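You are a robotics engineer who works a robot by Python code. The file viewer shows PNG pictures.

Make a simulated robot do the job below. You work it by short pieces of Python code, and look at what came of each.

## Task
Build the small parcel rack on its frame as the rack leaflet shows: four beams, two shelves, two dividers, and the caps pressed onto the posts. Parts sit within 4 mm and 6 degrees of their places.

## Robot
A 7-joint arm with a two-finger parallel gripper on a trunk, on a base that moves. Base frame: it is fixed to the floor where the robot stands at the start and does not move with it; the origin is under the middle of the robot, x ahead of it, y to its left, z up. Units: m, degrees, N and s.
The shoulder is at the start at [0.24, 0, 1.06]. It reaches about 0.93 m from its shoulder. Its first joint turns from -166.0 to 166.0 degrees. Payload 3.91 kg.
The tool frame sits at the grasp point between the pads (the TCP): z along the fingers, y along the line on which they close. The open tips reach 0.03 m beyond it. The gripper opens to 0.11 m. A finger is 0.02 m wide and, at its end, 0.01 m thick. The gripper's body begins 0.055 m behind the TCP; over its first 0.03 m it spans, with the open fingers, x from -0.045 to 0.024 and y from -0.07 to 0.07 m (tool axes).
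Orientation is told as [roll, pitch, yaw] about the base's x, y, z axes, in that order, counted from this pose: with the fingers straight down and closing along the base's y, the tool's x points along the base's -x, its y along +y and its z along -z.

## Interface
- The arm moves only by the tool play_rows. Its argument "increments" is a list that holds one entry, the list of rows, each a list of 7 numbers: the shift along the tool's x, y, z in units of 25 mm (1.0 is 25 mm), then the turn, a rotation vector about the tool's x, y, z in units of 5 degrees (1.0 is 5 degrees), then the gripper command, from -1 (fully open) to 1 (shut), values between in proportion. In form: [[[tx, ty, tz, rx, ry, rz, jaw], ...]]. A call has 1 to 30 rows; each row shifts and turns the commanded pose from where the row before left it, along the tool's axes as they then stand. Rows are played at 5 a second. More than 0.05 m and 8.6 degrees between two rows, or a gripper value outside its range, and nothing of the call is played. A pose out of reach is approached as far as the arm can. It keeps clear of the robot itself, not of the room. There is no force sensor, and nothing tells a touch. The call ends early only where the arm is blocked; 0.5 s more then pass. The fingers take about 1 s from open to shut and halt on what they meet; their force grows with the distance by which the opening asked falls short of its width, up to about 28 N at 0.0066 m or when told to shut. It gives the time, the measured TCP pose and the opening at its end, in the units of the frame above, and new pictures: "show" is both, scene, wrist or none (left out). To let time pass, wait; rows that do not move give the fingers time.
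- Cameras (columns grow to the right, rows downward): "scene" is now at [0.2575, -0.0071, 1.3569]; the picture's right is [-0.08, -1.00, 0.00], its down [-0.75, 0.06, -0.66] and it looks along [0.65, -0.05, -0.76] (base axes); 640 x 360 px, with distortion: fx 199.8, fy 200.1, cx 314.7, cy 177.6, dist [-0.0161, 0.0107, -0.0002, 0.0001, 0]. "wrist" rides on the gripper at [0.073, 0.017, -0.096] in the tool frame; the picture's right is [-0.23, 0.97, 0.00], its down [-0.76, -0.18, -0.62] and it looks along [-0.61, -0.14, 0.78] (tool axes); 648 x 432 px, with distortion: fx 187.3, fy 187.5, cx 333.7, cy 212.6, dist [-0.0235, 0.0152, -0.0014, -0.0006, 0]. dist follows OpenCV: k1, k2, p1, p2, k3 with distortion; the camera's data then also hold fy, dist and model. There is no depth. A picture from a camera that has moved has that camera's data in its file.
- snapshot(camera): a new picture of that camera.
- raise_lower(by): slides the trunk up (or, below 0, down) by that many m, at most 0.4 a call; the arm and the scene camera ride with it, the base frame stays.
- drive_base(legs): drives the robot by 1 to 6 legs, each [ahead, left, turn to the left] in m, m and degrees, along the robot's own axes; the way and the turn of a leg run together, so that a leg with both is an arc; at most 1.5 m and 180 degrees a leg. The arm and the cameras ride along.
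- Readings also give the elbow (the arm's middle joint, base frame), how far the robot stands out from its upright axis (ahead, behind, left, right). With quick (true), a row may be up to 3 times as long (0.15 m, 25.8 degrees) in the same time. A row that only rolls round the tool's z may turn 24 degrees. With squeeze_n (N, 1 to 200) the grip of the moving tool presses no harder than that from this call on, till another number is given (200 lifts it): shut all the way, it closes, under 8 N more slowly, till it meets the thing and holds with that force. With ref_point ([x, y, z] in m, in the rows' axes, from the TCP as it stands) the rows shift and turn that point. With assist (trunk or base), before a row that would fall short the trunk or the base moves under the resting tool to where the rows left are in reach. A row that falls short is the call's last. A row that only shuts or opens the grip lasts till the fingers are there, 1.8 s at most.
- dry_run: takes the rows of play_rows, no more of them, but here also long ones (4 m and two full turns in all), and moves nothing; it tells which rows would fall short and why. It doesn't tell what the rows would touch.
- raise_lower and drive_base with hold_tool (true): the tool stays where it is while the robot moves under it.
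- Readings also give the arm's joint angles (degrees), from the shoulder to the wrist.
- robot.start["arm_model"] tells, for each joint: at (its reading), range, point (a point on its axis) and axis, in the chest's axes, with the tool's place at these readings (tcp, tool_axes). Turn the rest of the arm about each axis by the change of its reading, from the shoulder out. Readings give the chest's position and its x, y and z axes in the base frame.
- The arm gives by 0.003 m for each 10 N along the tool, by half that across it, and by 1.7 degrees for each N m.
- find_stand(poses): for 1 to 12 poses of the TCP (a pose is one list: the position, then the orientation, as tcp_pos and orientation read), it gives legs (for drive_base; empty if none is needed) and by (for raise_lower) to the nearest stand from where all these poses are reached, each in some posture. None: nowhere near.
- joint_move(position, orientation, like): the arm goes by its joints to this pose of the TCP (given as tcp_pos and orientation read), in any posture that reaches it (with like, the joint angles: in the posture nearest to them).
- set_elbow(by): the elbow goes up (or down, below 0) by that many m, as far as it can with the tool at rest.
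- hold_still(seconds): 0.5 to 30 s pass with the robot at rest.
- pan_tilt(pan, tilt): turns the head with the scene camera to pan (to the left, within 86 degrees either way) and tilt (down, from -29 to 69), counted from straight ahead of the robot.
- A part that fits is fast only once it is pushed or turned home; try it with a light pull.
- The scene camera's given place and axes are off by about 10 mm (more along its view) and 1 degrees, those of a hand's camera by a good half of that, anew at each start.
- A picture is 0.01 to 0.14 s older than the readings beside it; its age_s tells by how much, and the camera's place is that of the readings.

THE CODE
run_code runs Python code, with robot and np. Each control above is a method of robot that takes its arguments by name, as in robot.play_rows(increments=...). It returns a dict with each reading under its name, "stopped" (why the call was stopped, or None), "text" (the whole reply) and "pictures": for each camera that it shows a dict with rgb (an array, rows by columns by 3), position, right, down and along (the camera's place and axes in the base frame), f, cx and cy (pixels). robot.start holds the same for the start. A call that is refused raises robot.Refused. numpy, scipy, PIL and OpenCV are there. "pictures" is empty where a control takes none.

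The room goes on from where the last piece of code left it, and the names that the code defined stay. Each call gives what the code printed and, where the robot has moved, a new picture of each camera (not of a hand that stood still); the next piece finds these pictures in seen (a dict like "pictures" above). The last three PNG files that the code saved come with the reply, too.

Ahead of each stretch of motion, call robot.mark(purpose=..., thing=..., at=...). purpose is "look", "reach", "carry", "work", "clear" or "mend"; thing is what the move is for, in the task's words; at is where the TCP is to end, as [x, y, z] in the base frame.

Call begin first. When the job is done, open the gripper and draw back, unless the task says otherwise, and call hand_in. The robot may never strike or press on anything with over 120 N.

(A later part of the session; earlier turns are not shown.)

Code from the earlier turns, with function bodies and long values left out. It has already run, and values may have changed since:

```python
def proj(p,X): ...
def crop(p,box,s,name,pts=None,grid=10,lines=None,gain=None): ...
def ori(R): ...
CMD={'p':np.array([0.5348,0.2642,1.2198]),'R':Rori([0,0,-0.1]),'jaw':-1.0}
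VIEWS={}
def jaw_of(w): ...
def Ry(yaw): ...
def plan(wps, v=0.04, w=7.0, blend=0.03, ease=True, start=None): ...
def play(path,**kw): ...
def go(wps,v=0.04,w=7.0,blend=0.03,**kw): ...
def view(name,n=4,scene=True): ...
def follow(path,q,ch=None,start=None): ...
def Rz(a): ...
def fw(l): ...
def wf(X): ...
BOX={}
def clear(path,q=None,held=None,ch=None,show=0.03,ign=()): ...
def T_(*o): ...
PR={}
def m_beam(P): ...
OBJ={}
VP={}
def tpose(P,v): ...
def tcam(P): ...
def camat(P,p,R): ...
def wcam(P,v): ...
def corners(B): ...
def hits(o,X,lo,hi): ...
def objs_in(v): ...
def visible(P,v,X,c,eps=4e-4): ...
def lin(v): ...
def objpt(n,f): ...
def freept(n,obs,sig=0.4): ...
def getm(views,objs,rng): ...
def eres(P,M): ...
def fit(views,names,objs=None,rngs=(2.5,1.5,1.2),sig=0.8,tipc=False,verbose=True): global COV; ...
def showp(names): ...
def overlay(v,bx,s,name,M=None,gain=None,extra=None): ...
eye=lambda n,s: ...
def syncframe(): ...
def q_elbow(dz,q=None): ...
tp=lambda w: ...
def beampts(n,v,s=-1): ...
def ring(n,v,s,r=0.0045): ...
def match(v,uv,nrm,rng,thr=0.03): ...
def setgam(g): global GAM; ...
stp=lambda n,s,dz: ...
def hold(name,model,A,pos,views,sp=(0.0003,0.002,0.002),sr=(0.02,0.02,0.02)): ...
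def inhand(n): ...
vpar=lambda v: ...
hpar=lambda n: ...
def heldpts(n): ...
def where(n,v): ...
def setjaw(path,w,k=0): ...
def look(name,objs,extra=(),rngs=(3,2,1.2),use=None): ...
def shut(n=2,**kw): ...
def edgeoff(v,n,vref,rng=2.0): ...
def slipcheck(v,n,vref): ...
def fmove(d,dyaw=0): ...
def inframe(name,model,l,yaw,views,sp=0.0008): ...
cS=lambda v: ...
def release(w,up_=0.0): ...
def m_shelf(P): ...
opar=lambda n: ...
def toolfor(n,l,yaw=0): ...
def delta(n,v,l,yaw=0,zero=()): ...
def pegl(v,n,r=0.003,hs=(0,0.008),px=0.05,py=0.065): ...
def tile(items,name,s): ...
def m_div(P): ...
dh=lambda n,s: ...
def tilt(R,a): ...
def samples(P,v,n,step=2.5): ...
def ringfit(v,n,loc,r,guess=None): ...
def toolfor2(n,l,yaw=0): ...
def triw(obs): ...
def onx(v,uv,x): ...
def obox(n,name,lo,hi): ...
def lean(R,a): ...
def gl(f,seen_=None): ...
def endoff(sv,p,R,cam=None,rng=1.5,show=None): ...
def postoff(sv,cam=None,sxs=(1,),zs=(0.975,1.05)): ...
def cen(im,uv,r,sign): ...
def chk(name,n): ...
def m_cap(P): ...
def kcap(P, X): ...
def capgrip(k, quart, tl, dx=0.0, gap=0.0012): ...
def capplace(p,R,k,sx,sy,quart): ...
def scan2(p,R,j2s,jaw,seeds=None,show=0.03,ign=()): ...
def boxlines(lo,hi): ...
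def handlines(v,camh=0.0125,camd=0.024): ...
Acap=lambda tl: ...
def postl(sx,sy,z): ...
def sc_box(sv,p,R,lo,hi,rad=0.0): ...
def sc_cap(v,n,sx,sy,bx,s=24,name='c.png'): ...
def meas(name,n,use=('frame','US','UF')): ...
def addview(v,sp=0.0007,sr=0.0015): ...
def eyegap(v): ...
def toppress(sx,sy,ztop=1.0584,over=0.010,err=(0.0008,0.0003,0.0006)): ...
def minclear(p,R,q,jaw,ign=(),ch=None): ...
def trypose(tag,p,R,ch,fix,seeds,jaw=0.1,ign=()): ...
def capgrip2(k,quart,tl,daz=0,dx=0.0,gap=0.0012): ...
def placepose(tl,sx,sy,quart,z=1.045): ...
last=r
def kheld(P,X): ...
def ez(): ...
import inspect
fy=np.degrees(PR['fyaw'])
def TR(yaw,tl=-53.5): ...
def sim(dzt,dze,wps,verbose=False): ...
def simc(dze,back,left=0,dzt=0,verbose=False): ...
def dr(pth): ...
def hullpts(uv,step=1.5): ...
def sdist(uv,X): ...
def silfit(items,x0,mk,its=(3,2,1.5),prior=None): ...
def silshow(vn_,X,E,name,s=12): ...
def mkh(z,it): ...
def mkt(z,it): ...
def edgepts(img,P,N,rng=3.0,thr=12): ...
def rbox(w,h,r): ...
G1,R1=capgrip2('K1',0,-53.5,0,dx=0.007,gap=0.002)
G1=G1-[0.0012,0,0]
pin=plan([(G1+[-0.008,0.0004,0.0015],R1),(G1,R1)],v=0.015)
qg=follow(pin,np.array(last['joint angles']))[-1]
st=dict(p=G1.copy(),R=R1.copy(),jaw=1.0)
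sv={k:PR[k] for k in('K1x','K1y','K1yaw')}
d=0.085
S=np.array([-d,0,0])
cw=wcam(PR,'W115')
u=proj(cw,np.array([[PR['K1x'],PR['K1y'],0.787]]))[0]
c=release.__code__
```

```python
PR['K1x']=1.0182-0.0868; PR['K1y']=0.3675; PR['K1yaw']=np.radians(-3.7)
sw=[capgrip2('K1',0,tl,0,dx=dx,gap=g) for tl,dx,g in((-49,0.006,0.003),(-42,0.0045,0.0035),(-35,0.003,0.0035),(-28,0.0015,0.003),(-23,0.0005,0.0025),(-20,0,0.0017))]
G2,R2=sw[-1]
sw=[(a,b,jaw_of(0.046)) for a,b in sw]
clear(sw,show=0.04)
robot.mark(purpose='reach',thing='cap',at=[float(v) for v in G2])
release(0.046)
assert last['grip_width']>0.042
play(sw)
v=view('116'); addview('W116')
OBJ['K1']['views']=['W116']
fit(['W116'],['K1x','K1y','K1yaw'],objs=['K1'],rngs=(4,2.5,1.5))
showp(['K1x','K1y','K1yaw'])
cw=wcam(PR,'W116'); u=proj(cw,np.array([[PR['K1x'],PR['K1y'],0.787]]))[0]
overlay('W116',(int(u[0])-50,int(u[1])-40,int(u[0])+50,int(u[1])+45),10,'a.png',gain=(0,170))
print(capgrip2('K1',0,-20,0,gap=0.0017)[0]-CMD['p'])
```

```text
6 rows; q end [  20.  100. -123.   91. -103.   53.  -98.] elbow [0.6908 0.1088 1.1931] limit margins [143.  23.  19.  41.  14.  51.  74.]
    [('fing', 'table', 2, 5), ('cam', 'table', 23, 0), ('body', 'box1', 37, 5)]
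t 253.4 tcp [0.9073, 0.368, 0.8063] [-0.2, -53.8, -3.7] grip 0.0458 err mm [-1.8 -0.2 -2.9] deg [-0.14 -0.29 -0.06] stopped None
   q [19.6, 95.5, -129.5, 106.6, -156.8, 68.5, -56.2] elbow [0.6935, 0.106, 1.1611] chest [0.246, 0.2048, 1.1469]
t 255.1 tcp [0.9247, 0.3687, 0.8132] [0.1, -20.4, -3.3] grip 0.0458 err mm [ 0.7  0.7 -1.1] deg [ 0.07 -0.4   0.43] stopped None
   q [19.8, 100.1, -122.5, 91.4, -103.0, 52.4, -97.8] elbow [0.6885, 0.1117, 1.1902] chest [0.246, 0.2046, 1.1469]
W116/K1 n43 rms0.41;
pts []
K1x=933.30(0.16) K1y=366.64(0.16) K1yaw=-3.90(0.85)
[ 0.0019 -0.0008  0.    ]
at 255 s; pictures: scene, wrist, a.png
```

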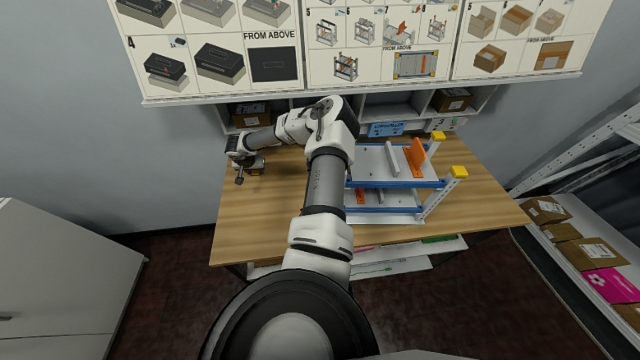

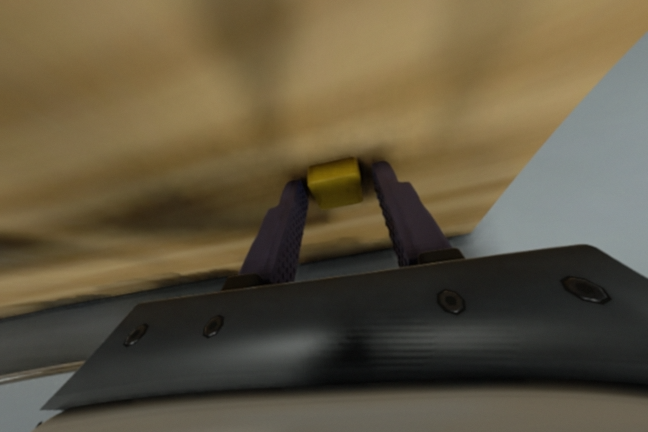

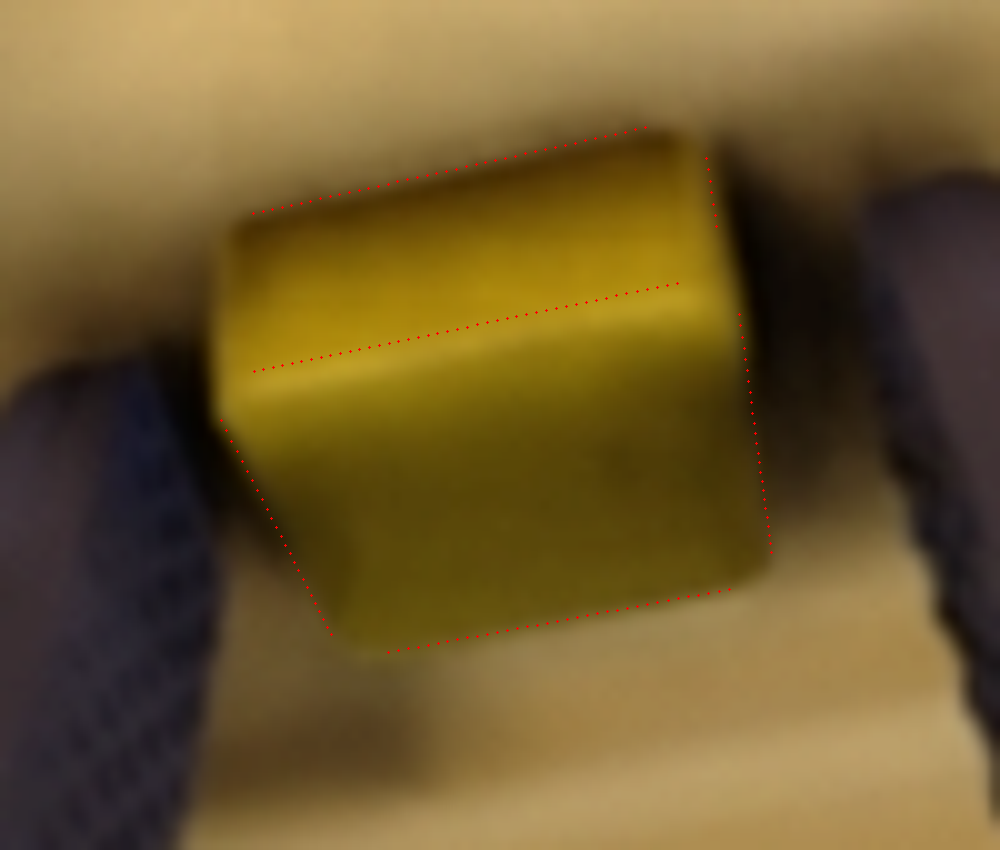

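```python
pT,RT_=tpose(PR,'W116')[:2]
print(pT-CMD['p'],np.round(ori(RT_),2))
h=RT_.T@(np.array([PR['K1x'],PR['K1y'],PR['ztab']])-pT); print(h); h[1]=0.00015
shut(3)
assert 0.029<last['grip_width']<0.033
hold('HK1',m_cap,Acap(-20),h,[],sp=(0.0007,0.0002,0.0007),sr=(0.003,0.005,0.003)); OBJ['HK1']['keep']=kheld
print(inhand('HK1')[0])
q_=np.array(last['joint angles'])
for yw in(0,-90):
    Rt=tilt(Ry(fy+yw),-20); pt=fw(postl(-1,1,1.054))-Rt@inhand('HK1')[0]
    Rm_=tilt(Ry(-4+(fy+yw+4)*0.4),-20); Rn_=tilt(Ry(-4+(fy+yw+4)*0.8),-20)
    pc=plan([(CMD['p']+[-0.005,0,0.025],CMD['R']),(np.array([0.83,0.33,0.95]),Rm_),(np.array([0.73,0.21,1.10]),Rn_),(pt+[0.003,0.03,0.04],Rt),(pt+[0,0,0.02],Rt)])
    print(yw,pt.round(4)); qs=clear(pc,show=0.04); A=np.array(follow(pc,q_)); print(A.max(0).round(),A.min(0).round()); dr(pc)
```

```text
[ 0.0003 -0.     -0.0004] [  0.09 -20.38  -3.36]
[ 0.003  -0.0008  0.034 ]
t 256.2 tcp [0.9246, 0.3688, 0.8132] [0.2, -20.3, -4.0] grip 0.0309 err mm [ 0.6  0.8 -1.1] deg [ 0.17 -0.31 -0.23] stopped None
   q [19.8, 100.0, -122.5, 91.3, -103.0, 52.6, -97.3] elbow [0.6885, 0.1117, 1.1902] chest [0.246, 0.2048, 1.1469]
[0.003  0.0001 0.034 ]
0 [0.6723 0.0753 1.087 ]
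15 rows; q end [ 105.  117.  -69.  138.  -71.   68. -132.] elbow [ 0.2968 -0.1069  1.3283] limit margins [59. -7. 26.  9. 63. 46. 40.]
    [('fing', 'postFL', 19, 14), ('fing', 'table', 22, 0)]
[105. 131. -67. 138. -69.  69. -92.] [  21.  102. -121.   93. -101.   54. -132.]
{'stopped': None, 'text': 'every row is in reach', 'every row is in reach': ''}
-90 [0.6821 0.0832 1.087 ]
17 rows; q end [ 84. 138. -84. 128. -61.  81. -42.] elbow [ 0.4025 -0.0292  1.4207] limit margins [ 80. -16.  26.  19.  63.  33.  74.]
    [('fing', 'postFL', 19, 16), ('fing', 'table', 23, 0)]
[ 84. 140. -82. 128. -57.  82. -40.] [  21.  102. -121.   93. -101.   54.  -98.]
{'stopped': None, 'text': 'every row is in reach', 'every row is in reach': ''}
at 256 s; pictures: scene, wrist
```

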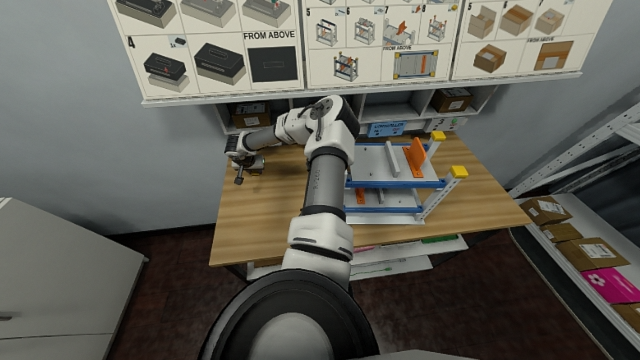

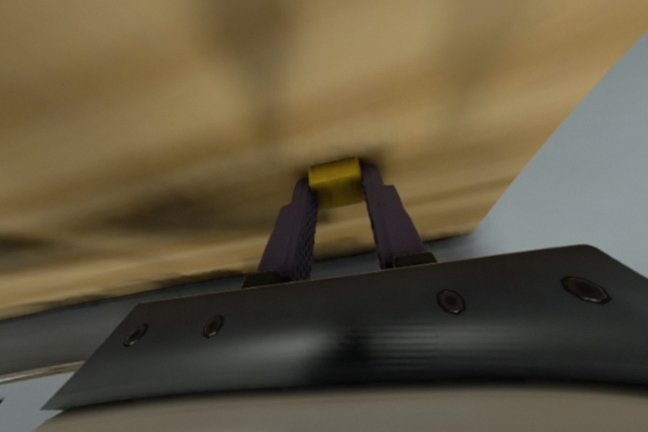

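```python
Rt=tilt(Ry(fy),-20); pt=fw(postl(-1,1,1.054))-Rt@inhand('HK1')[0]
Rm_=tilt(Ry(-5),-20); Rn_=tilt(Ry(-6.5),-20)
pc=plan([(CMD['p']+[-0.005,0,0.025],CMD['R']),(np.array([0.83,0.33,0.95]),Rm_),(np.array([0.73,0.21,1.10]),Rn_),(pt+[0.003,0.03,0.04],Rt),(pt+[0,0,0.018],Rt)])
robot.mark(purpose='carry',thing='cap',at=[float(v) for v in pt-[0,0,0.009]])
play(pc)
assert last['grip_width']>0.029
print([k for k in OBJ])
```

```text
t 259.8 tcp [0.6735, 0.0742, 1.1031] [0.1, -20.2, -7.2] grip 0.0309 err mm [ 1.2 -1.1 -1.9] deg [ 0.07 -0.21 -0.08] stopped None
   q [95.5, 97.8, -63.9, 138.8, -81.1, 88.5, -127.2] elbow [0.3407, -0.1523, 1.2165] chest [0.2451, 0.2046, 1.1493]
['frame', 'C', 'D', 'HC', 'C2', 'HC2', 'LB', 'B', 'S2', 'S1', 'HB', 'LF', 'HS', 'LS', 'V2', 'V1', 'HV', 'LV', 'HD', 'A', 'UB', 'HA', 'UF', 'HS2', 'US', 'HV2', 'K2', 'K3', 'K1', 'K4', 'UV', 'HK4', 'CBR', 'HK3', 'CBL', 'HK2', 'CFR', 'HK1']
at 260 s; pictures: scene, wrist
```

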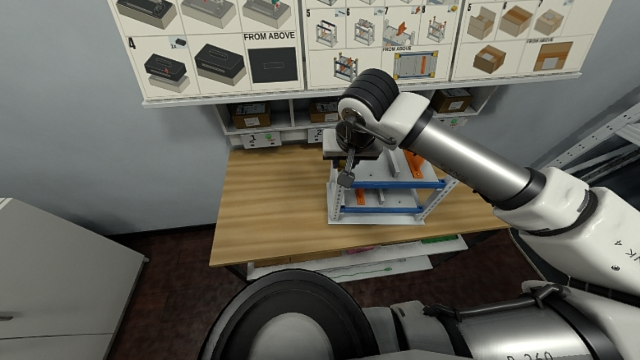

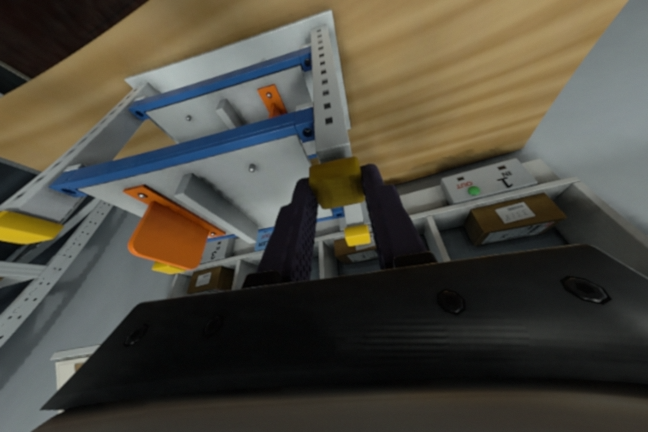

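```python
print(hpar('HK1'))
look('117',['HK1','frame','US','UF','UV','LF'],extra=hpar('HK1'),use=['HK1','frame','US','UF','UV','LF'])
where('HK1','W117')
print('post',np.round(1000*np.array(postl(-1,1,1.054)),1))
overlay('W117',(230,10,430,250),5,'a.png',gain=(0,200))
overlay('W117',(295,125,375,215),11,'b.png',gain=(0,200))
```

```text
['HK1x', 'HK1y', 'HK1z', 'HK1rx', 'HK1ry', 'HK1rz']
Traceback (most recent call last):
  File "code203", line 2, in <module>
    look('117',['HK1','frame','US','UF','UV','LF'],extra=hpar('HK1'),use=['HK1','frame','US','UF','UV','LF'])
    ~~~~^^^^^^^^^^^^^^^^^^^^^^^^^^^^^^^^^^^^^^^^^^^^^^^^^^^^^^^^^^^^^^^^^^^^^^^^^^^^^^^^^^^^^^^^^^^^^^^^^^^^^
  File "code39", line 7, in look
    for n in objs: OBJ[n]['views'].append(v)
                   ^^^^^^^^^^^^^^^^^^^^^^
AttributeError: 'NoneType' object has no attribute 'append'
at 260 s; pictures: none, as the robot has not moved
```

```python
OBJ['HK1']['views']=[]
look('117',['HK1','US','UF','UV','LF'],extra=hpar('HK1'),use=['HK1','frame','US','UF','UV','LF'])
where('HK1','W117')
print('post',np.round(1000*np.array(postl(-1,1,1.054)),1))
overlay('W117',(230,10,430,250),5,'a.png',gain=(0,200))
overlay('W117',(295,125,375,215),11,'b.png',gain=(0,200))
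```

```text
W117/frame n421 rms0.42; W117/LF n142 rms0.25; W117/UF n247 rms0.55; W117/US n137 rms0.36; W117/UV n61 rms0.46; W117/HK1 n26 rms0.18;
pts []
W117dx=0.80(0.12) W117rx=-0.05(0.03) W117dy=-0.43(0.12) W117ry=0.06(0.03) W117dz=-0.70(0.13) W117rz=-0.06(0.02) HK1x=2.85(0.28) HK1y=0.13(0.19) HK1z=33.69(0.50) HK1rx=0.00(0.17) HK1ry=-0.04(0.27) HK1rz=-0.01(0.17)
tool in frame mm [ -77.5  148.8 1103.6] ori [  0.04 -20.16  -7.21] minus cmd [ 1.1 -0.8 -1.4]
HK1 W117 in frame mm [ -68.6  148.9 1071. ] deg [ 0.03 -0.21 -0.1 ]
post [ -69.9  149.6 1054. ]
at 260 s; pictures: a.png, b.png
```

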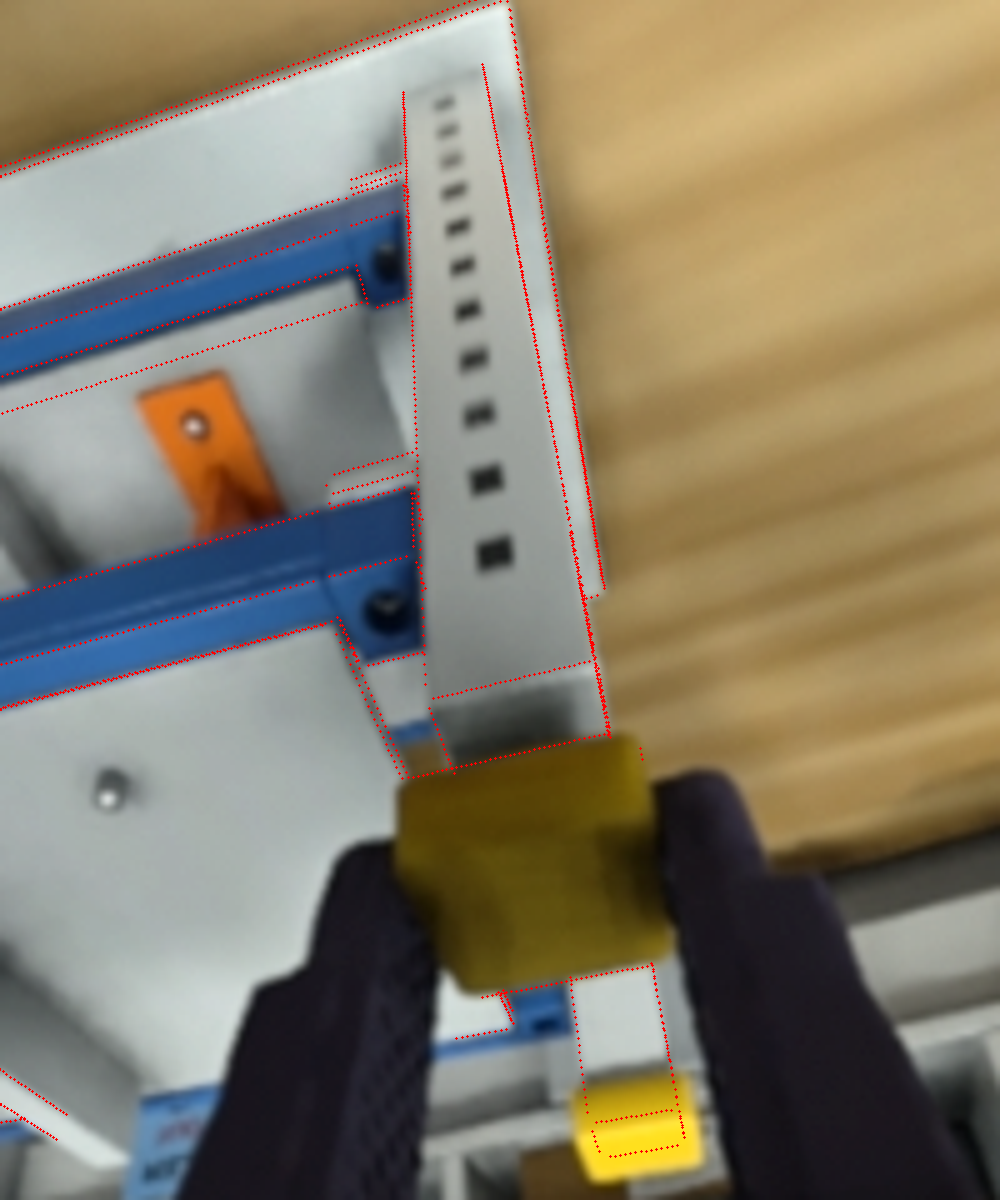

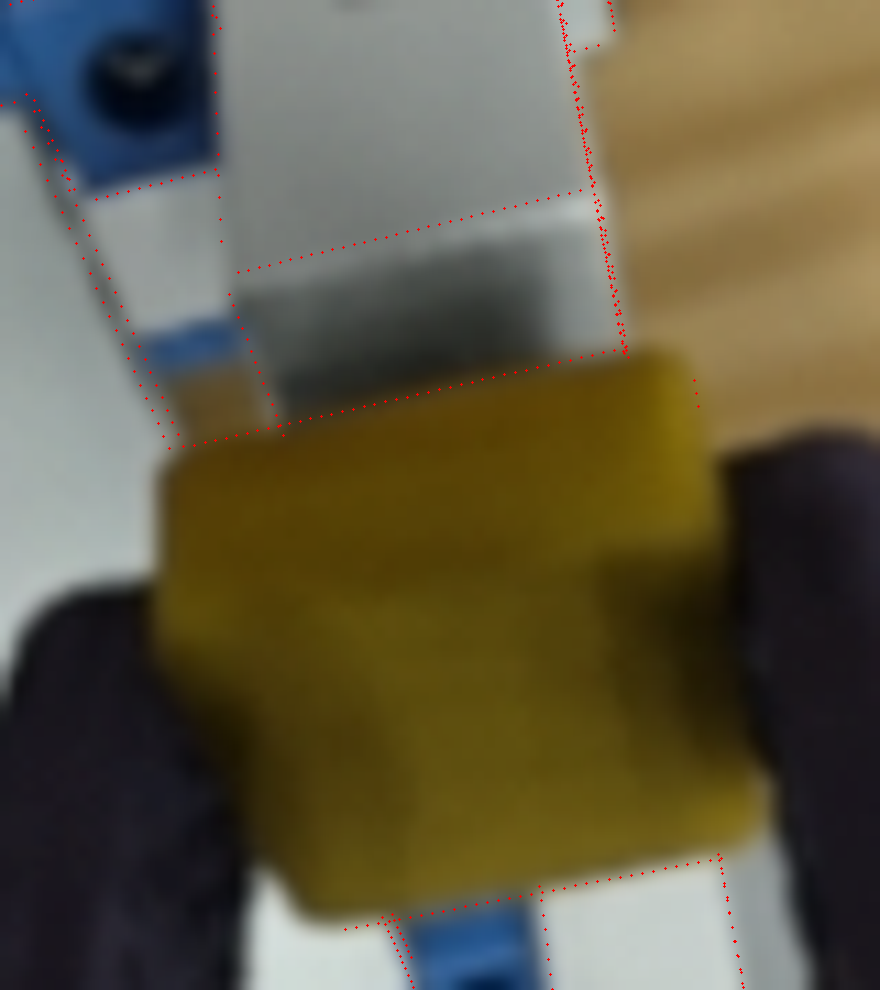

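```python
RF=Rz(PR['fyaw'])
play(go.__call__ and plan([(CMD['p']+RF@np.array([-0.0013,0.0007,-0.008]),CMD['R']),(CMD['p']+RF@np.array([-0.0013,0.0007,-0.0145]),CMD['R'])],v=0.008))
look('118',['HK1','US','UF','UV','LF'],extra=(),use=['HK1','frame','US','UF','UV','LF'])
where('HK1','W118')
overlay('W118',(295,125,375,215),11,'b.png',gain=(0,200))
```

```text
t 260.6 tcp [0.6718, 0.0762, 1.0871] [0.1, -20.2, -7.2] grip 0.0309 err mm [ 0.7  0.  -3.4] deg [ 0.07 -0.21 -0.08] stopped None
   q [95.8, 96.9, -65.9, 140.1, -83.1, 87.6, -126.6] elbow [0.3386, -0.1522, 1.2072] chest [0.2451, 0.2046, 1.1493]
W118/frame n403 rms0.38; W118/LF n146 rms0.25; W118/UF n277 rms0.60; W118/US n138 rms0.34; W118/UV n59 rms0.49; W118/HK1 n21 rms0.44;
pts []
W118dx=0.58(0.12) W118rx=-0.08(0.03) W118dy=0.14(0.13) W118ry=0.04(0.03) W118dz=1.24(0.13) W118rz=-0.04(0.02)
tool in frame mm [ -79.   149.8 1089.7] ori [  0.04 -20.17  -7.18] minus cmd [ 1.  -0.5 -0.8]
HK1 W118 in frame mm [ -70.1  149.9 1057.1] deg [ 0.03 -0.22 -0.07]
at 261 s; pictures: scene, wrist, b.png
```

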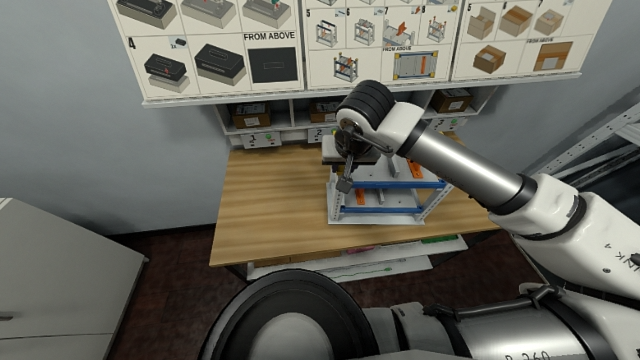

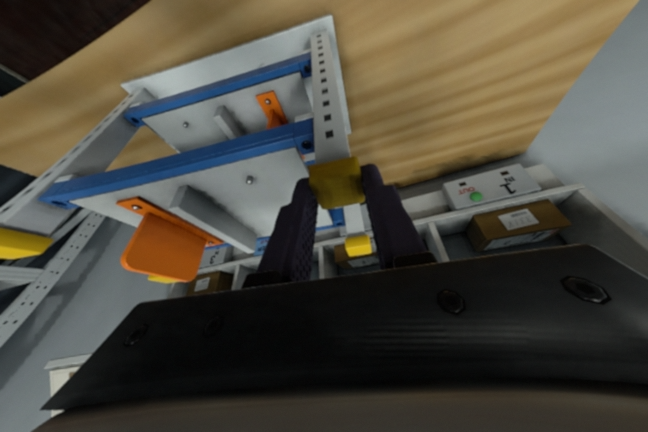

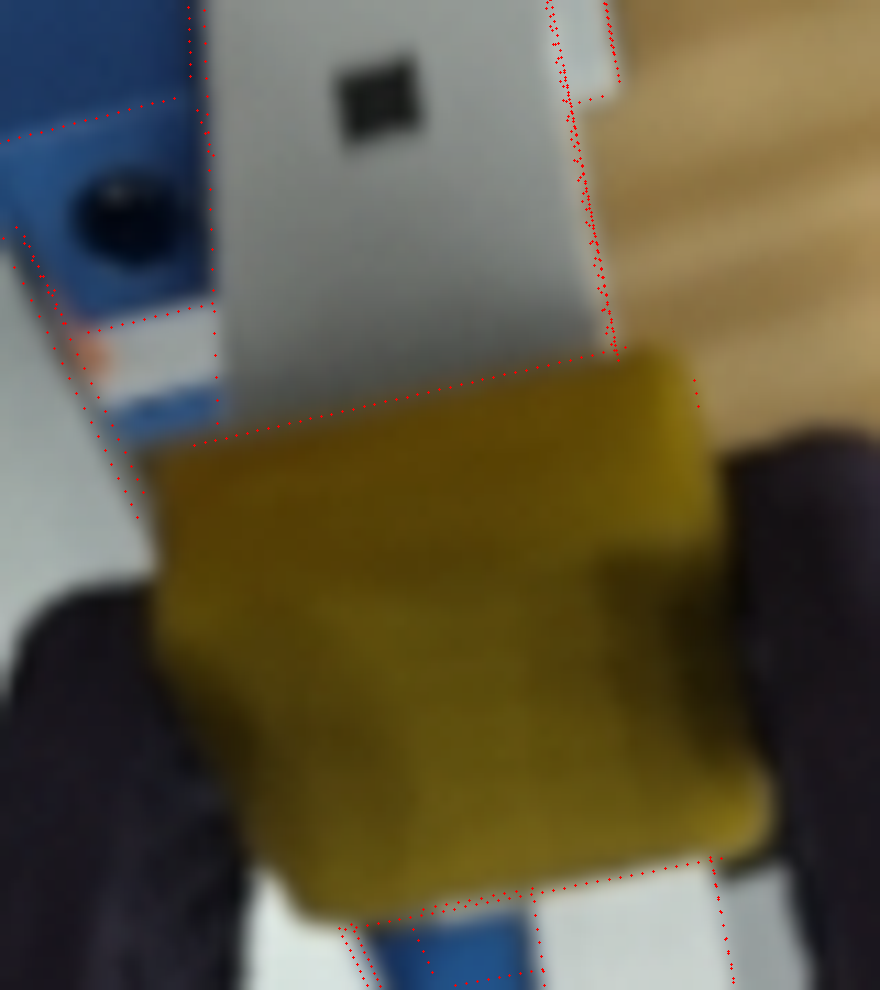

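```python
play(plan([(CMD['p']+RF@np.array([0.0001,-0.0002,-0.0075]),CMD['R'])],v=0.004))
look('119',['HK1','US','UF','UV','LF'],extra=(),use=['HK1','frame','US','UF','UV','LF'])
where('HK1','W119')
dz=(tpose(PR,'W119')[0]-CMD['p'])[2]; print('dz',dz*1000, 'ez',ez())
if dz<0.0005:
    robot.mark(purpose='work',thing='cap',at=[float(v) for v in CMD['p']-[0,0,0.006]])
    play(plan([(CMD['p']+[0,0,-0.006],CMD['R'])],v=0.004))
    look('120',['HK1','US','UF','UV','LF'],extra=(),use=['HK1','frame','US','UF','UV','LF'])
    where('HK1','W120')
    overlay('W120',(295,125,375,215),11,'b.png',gain=(0,200))
```

```text
t 261.4 tcp [0.6715, 0.076, 1.0823] [0.1, -20.2, -7.2] grip 0.0309 err mm [ 0.3  0.  -0.7] deg [ 0.07 -0.21 -0.08] stopped None
   q [95.8, 96.5, -66.9, 140.6, -84.2, 87.2, -126.3] elbow [0.3386, -0.1542, 1.2024] chest [0.2451, 0.2045, 1.1493]
W119/frame n413 rms0.42; W119/LF n144 rms0.23; W119/UF n292 rms0.60; W119/US n165 rms0.37; W119/UV n67 rms0.46; W119/HK1 n24 rms0.38;
pts []
W119dx=0.65(0.11) W119rx=-0.07(0.03) W119dy=0.13(0.13) W119ry=0.04(0.03) W119dz=-0.10(0.12) W119rz=-0.08(0.02)
tool in frame mm [ -78.7  150.3 1082.9] ori [  0.01 -20.16  -7.21] minus cmd [ 1.3  0.2 -0.1]
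HK1 W119 in frame mm [ -69.7  150.5 1050.3] deg [ 0.   -0.21 -0.11]
dz -0.07873103242328483 ez -0.0006876869355763038
t 262.2 tcp [0.6717, 0.0764, 1.0783] [0.1, -20.3, -7.1] grip 0.0309 err mm [0.5 0.4 1.3] deg [ 0.06 -0.31  0.02] stopped None
   q [96.0, 96.1, -67.6, 141.0, -85.0, 86.9, -126.2] elbow [0.3388, -0.1548, 1.202] chest [0.2447, 0.2046, 1.1495]
W120/frame n440 rms0.42; W120/LF n144 rms0.23; W120/UF n301 rms0.62; W120/US n152 rms0.31; W120/UV n55 rms0.48; W120/HK1 n20 rms0.34;
pts []
W120dx=-0.24(0.12) W120rx=-0.09(0.03) W120dy=0.07(0.12) W120ry=0.04(0.02) W120dz=1.19(0.13) W120rz=-0.12(0.02)
tool in frame mm [ -79.7  150.4 1079.2] ori [  0.02 -20.34  -7.2 ] minus cmd [0.3 0.4 2.2]
HK1 W120 in frame mm [ -70.7  150.5 1046.6] deg [ 0.02 -0.39 -0.1 ]
at 262 s; pictures: scene, wrist, b.png
```

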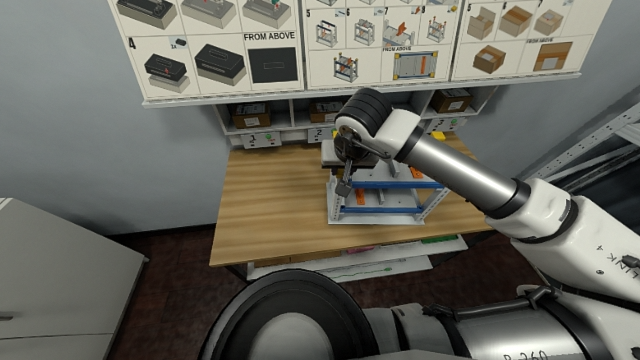

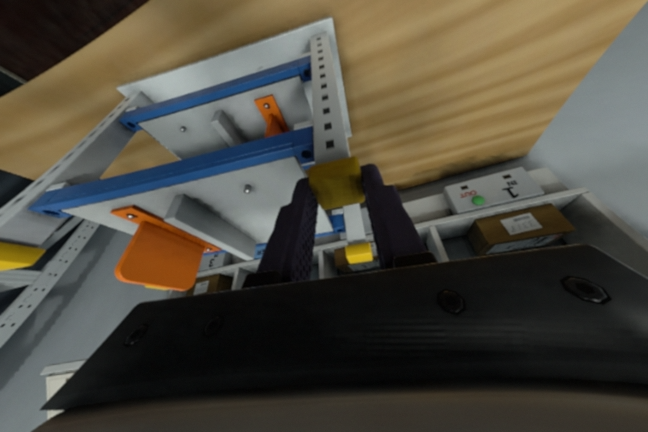

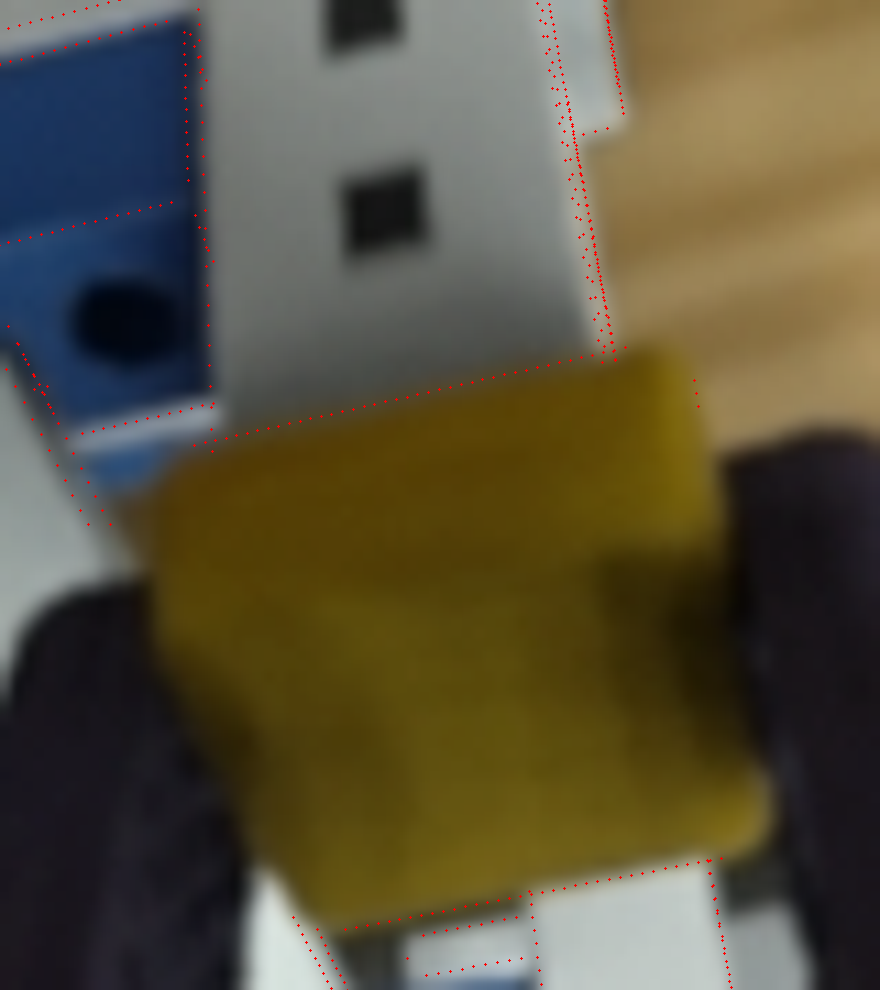

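```python
robot.mark(purpose='work',thing='cap',at=[float(v) for v in CMD['p']+[0,0,0.005]])
release(0.044)
toppress(-1,1,ztop=1.0592,over=0.011,err=(0.001,0.0002,0.0))
import copy
OBJ['CFL']=dict(OBJ['CFR']); 
c=inframe.__code__; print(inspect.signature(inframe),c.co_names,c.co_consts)
print(OBJ['CFR'])
```

```text
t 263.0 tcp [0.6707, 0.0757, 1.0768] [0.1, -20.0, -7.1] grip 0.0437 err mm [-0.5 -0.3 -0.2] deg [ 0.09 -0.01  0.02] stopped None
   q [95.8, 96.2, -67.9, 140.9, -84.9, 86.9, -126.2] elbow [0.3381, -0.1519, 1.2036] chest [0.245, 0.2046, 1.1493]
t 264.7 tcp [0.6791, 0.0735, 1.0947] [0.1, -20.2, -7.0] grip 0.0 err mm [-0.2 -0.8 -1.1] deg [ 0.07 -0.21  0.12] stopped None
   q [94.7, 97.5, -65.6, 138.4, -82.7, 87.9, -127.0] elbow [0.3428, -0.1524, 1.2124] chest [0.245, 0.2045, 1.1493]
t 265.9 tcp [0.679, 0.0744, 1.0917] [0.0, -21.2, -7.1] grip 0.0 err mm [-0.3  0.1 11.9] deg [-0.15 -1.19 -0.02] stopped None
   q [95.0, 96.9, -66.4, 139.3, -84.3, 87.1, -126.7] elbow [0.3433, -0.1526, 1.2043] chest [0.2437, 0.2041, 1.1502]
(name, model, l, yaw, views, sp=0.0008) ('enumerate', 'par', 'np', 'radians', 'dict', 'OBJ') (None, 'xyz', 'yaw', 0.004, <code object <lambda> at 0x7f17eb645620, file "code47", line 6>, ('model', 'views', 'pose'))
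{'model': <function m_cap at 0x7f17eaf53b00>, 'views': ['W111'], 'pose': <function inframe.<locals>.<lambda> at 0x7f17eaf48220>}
at 266 s; pictures: scene, wrist
```

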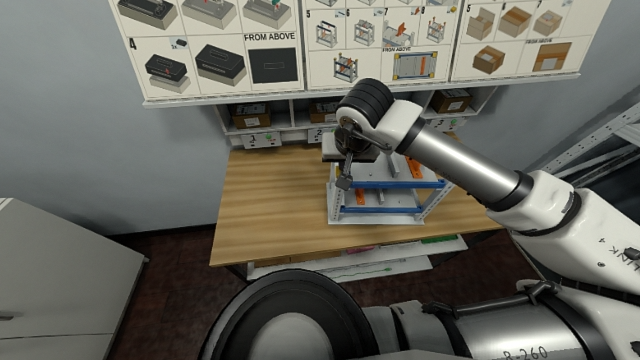

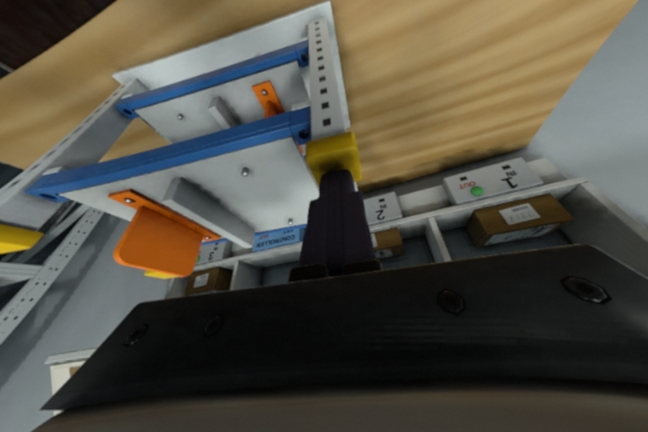

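```python
del OBJ['CFL']
inframe('CFL',m_cap,(-0.0699,0.1496,1.0455),0,[],sp=0.0012)
look('121',['CFL','US','UF','UV','LF'],extra=['CFLx','CFLy','CFLz','CFLyaw'],use=['CFL','frame','US','UF','UV','LF'])
overlay('W121',(285,105,385,205),10,'b.png',gain=(0,200))
```

```text
W121/frame n370 rms0.43; W121/LF n146 rms0.21; W121/UF n272 rms0.58; W121/US n138 rms0.39; W121/UV n60 rms0.51; W121/CFL n32 rms0.39;
pts []
W121dx=0.98(0.11) W121rx=-0.07(0.03) W121dy=0.07(0.13) W121ry=0.10(0.02) W121dz=0.34(0.13) W121rz=-0.14(0.02) CFLx=-70.33(0.70) CFLy=150.52(0.21) CFLz=1046.15(0.91) CFLyaw=0.01(0.22)
tool in frame mm [ -72.1  149.5 1092.1] ori [ -0.05 -21.13  -7.21] minus cmd [-0.3  0.3 12.3]
at 266 s; pictures: b.png
```

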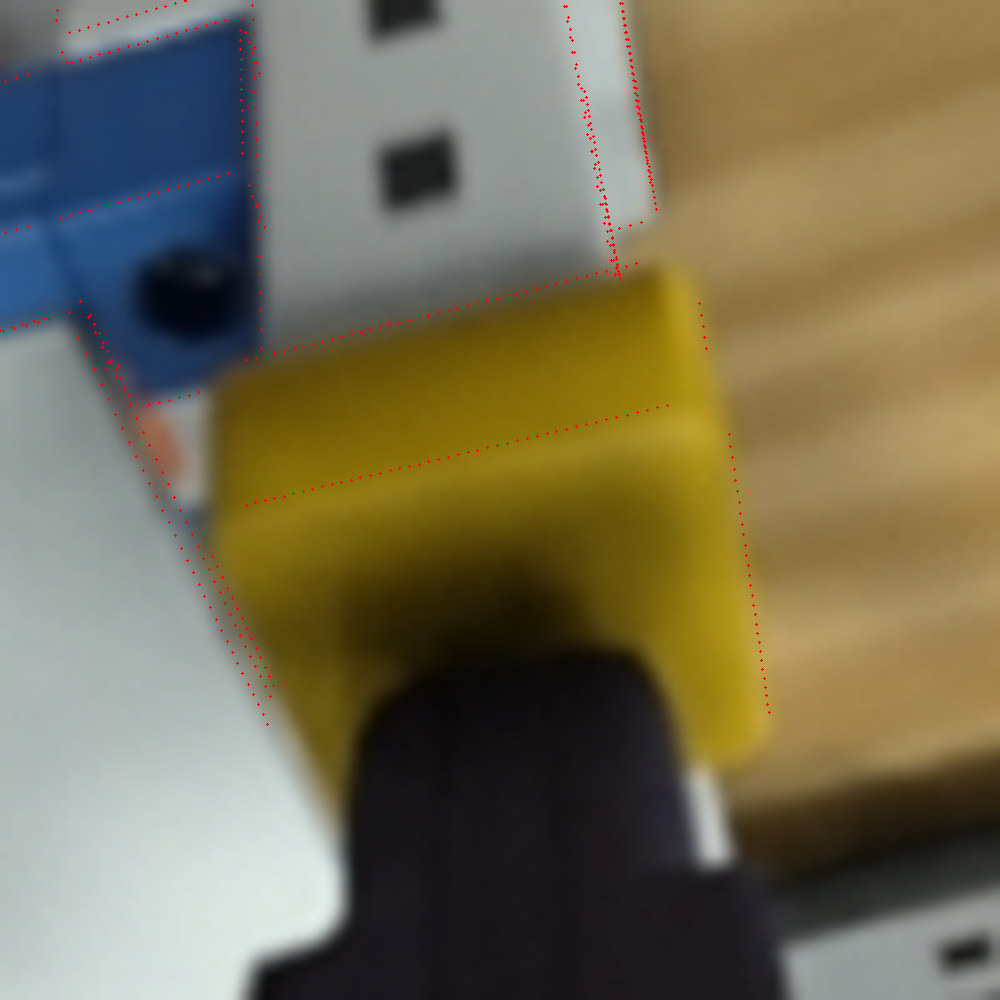

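```python
for vn_ in ['W94','W95','W96','W104','W111','W121']:
    p_,R_=tpose(PR,vn_)[:2]
    tip=p_+np.array([[0.01,0,0.03],[-0.01,0,0.03]])@R_.T
    cm=VIEWS[vn_]['cmd']; cm=cm['p'] if isinstance(cm,dict) else cm[0]
    rd=VIEWS[vn_]['read']
    print(vn_,'tip z',(1000*tip[:,2].min()).round(1),'tip in frame',(1000*wf(tip[tip[:,2].argmin()])).round(1),'over',(1000*(p_-cm)[2]).round(1),'read z',rd['tcp_pos'][2],rd['orientation'],rd['grip_width'])
```

```text
W94 tip z 1059.4 tip in frame [  69.5 -149.3 1059.4] over 11.7 read z 1.0909 [0.8, -24.5, -97.2] 0.0
W95 tip z 1108.3 tip in frame [  64.6 -150.5 1108.3] over -0.2 read z 1.1397 [0.1, -23.9, -96.9] 0.0
W96 tip z 1108.2 tip in frame [  40.    47.3 1108.2] over 1.5 read z 1.1382 [0.2, -24.1, -97.4] 0.0
W104 tip z 1059.4 tip in frame [  69.4  149.2 1059.4] over 10.8 read z 1.0918 [-0.1, -28.8, -7.0] 0.0
W111 tip z 1058.6 tip in frame [ -69.4 -150.  1058.6] over 9.6 read z 1.0908 [0.8, -20.4, -97.2] 0.0001
W121 tip z 1060.5 tip in frame [ -70.6  149.5 1060.5] over 12.3 read z 1.0917 [0.0, -21.2, -7.1] 0.0
at 266 s; pictures: none, as the robot has not moved
```

```python
for i in list(range(77,97))+list(range(100,112))+list(range(117,122)):
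    vn_=f'W{i}'
    if vn_ not in VP: print(vn_,'-'); continue
    p_,R_=tpose(PR,vn_)[:2]
    cm=VIEWS[vn_]['cmd']; cm=cm['p'] if isinstance(cm,dict) else cm[0]
    rd=VIEWS[vn_]['read']
    s=''
    for nm in('HK4','HK3','HK2','HK1'):
        if vn_ in OBJ[nm]['views']:
            pos,Rm=OBJ[nm]['pose'](PR,vn_)[:2]
            if np.shape(pos)!=(3,): pos,Rm=Rm,pos
            s=f'{nm} {(1000*wf(pos)).round(1)}'
    print(vn_,'t',rd['t'],'cmdz %.1f'%(1000*cm[2]),'fit-cmd',(1000*(p_-cm)).round(1),'read-cmd %.1f'%(1000*(rd['tcp_pos'][2]-cm[2])),'pitch',rd['orientation'][1],'w',rd['grip_width'],s)
```

```text
W77 t 170.0 cmdz 854.0 fit-cmd [ 1.3 -0.1  0.9] read-cmd 0.2 pitch -24.2 w 0.0306 HK4 [ 145.7 -475.2  823.8]
W78 t 173.6 cmdz 1105.1 fit-cmd [1.5 0.9 0.9] read-cmd 0.7 pitch -23.8 w 0.0306 HK4 [  70.6 -148.4 1074.8]
W79 t 174.7 cmdz 1087.1 fit-cmd [ 0.3  0.2 -0. ] read-cmd 0.5 pitch -23.8 w 0.0306 HK4 [  69.3 -150.1 1055.9]
W80 t 175.7 cmdz 1080.1 fit-cmd [0.8 0.3 0.4] read-cmd 0.6 pitch -23.8 w 0.0306 HK4 [  70.1 -149.8 1049.4]
W81 t 176.8 cmdz 1072.6 fit-cmd [0.9 0.8 3.9] read-cmd 3.3 pitch -23.8 w 0.0306 HK4 [  70.2 -149.4 1045.4]
W82 t 177.6 cmdz 1068.6 fit-cmd [0.7 0.7 7.9] read-cmd 7.3 pitch -24.3 w 0.0306 HK4 [  70.  -149.6 1045.5]
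W83 t 178.7 cmdz 1078.3 fit-cmd [ 0.5  0.5 -0.3] read-cmd -0.7 pitch -24.1 w 0.0306 HK4 [  69.8 -149.7 1046.8]
W84 t 179.8 cmdz 1066.1 fit-cmd [ 0.7  1.1 10. ] read-cmd 10.2 pitch -24.6 w 0.0306 HK4 [  70.1 -149.5 1045.1]
W85 t 180.2 cmdz 1063.1 fit-cmd [ 0.7  1.3 12.9] read-cmd 13.2 pitch -24.8 w 0.0306 HK4 [  70.1 -149.3 1045. ]
W86 t 181.5 cmdz 1075.6 fit-cmd [0.9 0.4 1. ] read-cmd 1.1 pitch -24.2 w 0.0306 HK4 [  70.2 -149.9 1045.5]
W87 t 181.8 cmdz 1076.8 fit-cmd [ 0.9  0.4 -0.1] read-cmd -0.0 pitch -24.1 w 0.0306 HK4 [  70.2 -149.9 1045.6]
W88 t 182.3 cmdz 1078.4 fit-cmd [0.8 0.3 0.6] read-cmd 0.4 pitch -24.1 w 0.0306 HK4 [  70.1 -149.9 1047.9]
W89 t 183.1 cmdz 1078.4 fit-cmd [0.8 0.3 0.8] read-cmd 0.6 pitch -24.1 w 0.0438 
W90 t 186.3 cmdz 1079.3 fit-cmd [ 0.9  1.5 11.4] read-cmd 11.9 pitch -24.5 w 0.0001 
W91 t 188.7 cmdz 1076.2 fit-cmd [1.1 0.6 1.6] read-cmd 1.6 pitch -24.0 w 0.0436 
W92 t 189.7 cmdz 1076.2 fit-cmd [ 1.1 -0.4  1.8] read-cmd 1.2 pitch -24.0 w 0.0307 HK4 [  70.5 -150.5 1046.8]
W93 t 190.3 cmdz 1078.7 fit-cmd [ 0.9 -0.2  1.5] read-cmd 2.2 pitch -24.0 w 0.0307 HK4 [  70.3 -150.3 1049. ]
W94 t 195.5 cmdz 1079.2 fit-cmd [ 0.2  1.2 11.7] read-cmd 11.7 pitch -24.5 w 0.0 
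W95 t 196.7 cmdz 1140.0 fit-cmd [ 0.4  0.2 -0.2] read-cmd -0.3 pitch -23.9 w 0.0 
W96 t 199.0 cmdz 1138.2 fit-cmd [ 1.3 -0.1  1.5] read-cmd 0.0 pitch -24.1 w 0.0 
W100 t 208.4 cmdz 857.6 fit-cmd [ 0.7 -0.8 -0. ] read-cmd -1.2 pitch -28.3 w 0.0311 HK3 [ 66.1 238.7 826.3]
W101 t 212.3 cmdz 1105.0 fit-cmd [ 0.2 -0.5 -1. ] read-cmd -0.2 pitch -28.0 w 0.0311 HK3 [  69.3  148.9 1072.8]
W102 t 213.5 cmdz 1088.5 fit-cmd [ 0.9 -0.8 -0.3] read-cmd -0.5 pitch -28.0 w 0.0311 HK3 [  70.6  149.3 1057. ]
W103 t 215.6 cmdz 1075.5 fit-cmd [ 1.5 -1.3  0.5] read-cmd 1.0 pitch -28.0 w 0.0311 HK3 [  70.9  148.9 1044.8]
W104 t 219.5 cmdz 1079.7 fit-cmd [-0.5 -0.7 10.8] read-cmd 12.1 pitch -28.8 w 0.0 
W105 t 223.8 cmdz 883.6 fit-cmd [ 1.6  0.2 -0.2] read-cmd -1.6 pitch -20.0 w 0.0519 
W106 t 226.4 cmdz 813.8 fit-cmd [0.4 0.4 0.8] read-cmd -0.1 pitch -19.9 w 0.0519 
W107 t 229.3 cmdz 858.8 fit-cmd [ 1.3 -0.2  1.4] read-cmd 0.8 pitch -19.9 w 0.0308 HK2 [ 21.5 290.6 826.8]
W108 t 233.9 cmdz 1107.4 fit-cmd [ 0.7  0.5 -1.4] read-cmd -0.7 pitch -19.9 w 0.0308 HK2 [ -70.1 -149.  1072.5]
W109 t 235.0 cmdz 1091.4 fit-cmd [ 0.7  0.  -1.3] read-cmd -0.4 pitch -19.9 w 0.0308 HK2 [ -69.9 -149.8 1056.7]
W110 t 237.0 cmdz 1078.7 fit-cmd [ 1.5  0.2 -0.4] read-cmd 0.1 pitch -19.9 w 0.0308 HK2 [ -69.2 -149.5 1044.9]
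W111 t 241.1 cmdz 1080.6 fit-cmd [0.9 0.2 9.6] read-cmd 10.2 pitch -20.4 w 0.0001 
W117 t 259.8 cmdz 1105.0 fit-cmd [ 1.1 -0.8 -1.4] read-cmd -1.9 pitch -20.2 w 0.0309 HK1 [ -68.6  148.9 1071. ]
W118 t 260.6 cmdz 1090.5 fit-cmd [ 1.  -0.5 -0.8] read-cmd -3.4 pitch -20.2 w 0.0309 HK1 [ -70.1  149.9 1057.1]
W119 t 261.4 cmdz 1083.0 fit-cmd [ 1.3  0.2 -0.1] read-cmd -0.7 pitch -20.2 w 0.0309 HK1 [ -69.7  150.5 1050.3]
W120 t 262.2 cmdz 1077.0 fit-cmd [0.3 0.4 2.2] read-cmd 1.3 pitch -20.3 w 0.0309 HK1 [ -70.7  150.5 1046.6]
W121 t 265.9 cmdz 1079.8 fit-cmd [-0.3  0.3 12.3] read-cmd 11.9 pitch -21.2 w 0.0
at 266 s; pictures: none, as the robot has not moved
```

```python
robot.mark(purpose='work',thing='cap',at=[float(v) for v in CMD['p']+[0,0,0.011]])
try:
    play(plan([(CMD['p']+[0.0005,0,-0.009],CMD['R'])],v=0.004))
except RuntimeError as e:
    print('stopped',e)
inframe('CFL2',m_cap,(-0.0703,0.1505,1.0455),0,[],sp=0.0012)
look('122',['CFL2','US','UF','UV','LF'],extra=['CFL2x','CFL2y','CFL2z','CFL2yaw'],use=['CFL2','frame','US','UF','UV','LF'])
p_,R_=tpose(PR,'W122')[:2]; tip=p_+np.array([[0.01,0,0.03],[-0.01,0,0.03]])@R_.T
print('tip',(1000*wf(tip[tip[:,2].argmin()])).round(1))
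overlay('W122',(285,105,385,205),10,'b.png',gain=(0,200))
```

```text
t 266.9 tcp [0.6786, 0.0745, 1.0916] [-0.1, -21.8, -7.3] grip 0.0 err mm [-1.2  0.2 20.8] deg [-0.32 -1.77 -0.25] stopped None
   q [95.2, 96.8, -66.5, 139.6, -85.0, 86.8, -126.5] elbow [0.3438, -0.1538, 1.203] chest [0.2433, 0.2056, 1.1503]
W122/frame n376 rms0.45; W122/LF n149 rms0.23; W122/UF n270 rms0.58; W122/US n143 rms0.36; W122/UV n59 rms0.52; W122/CFL2 n21 rms0.37;
pts []
W122dx=0.80(0.11) W122rx=0.00(0.03) W122dy=0.13(0.14) W122ry=0.14(0.02) W122dz=-0.17(0.13) W122rz=-0.02(0.02) CFL2x=-68.67(0.81) CFL2y=150.73(0.25) CFL2z=1046.96(0.90) CFL2yaw=-0.04(0.23)
tool in frame mm [ -72.4  149.7 1091.9] ori [ -0.08 -21.74  -7.29] minus cmd [-1.1  0.5 21.1]
tip [ -70.6  149.7 1060.3]
at 267 s; pictures: scene, wrist, b.png
```

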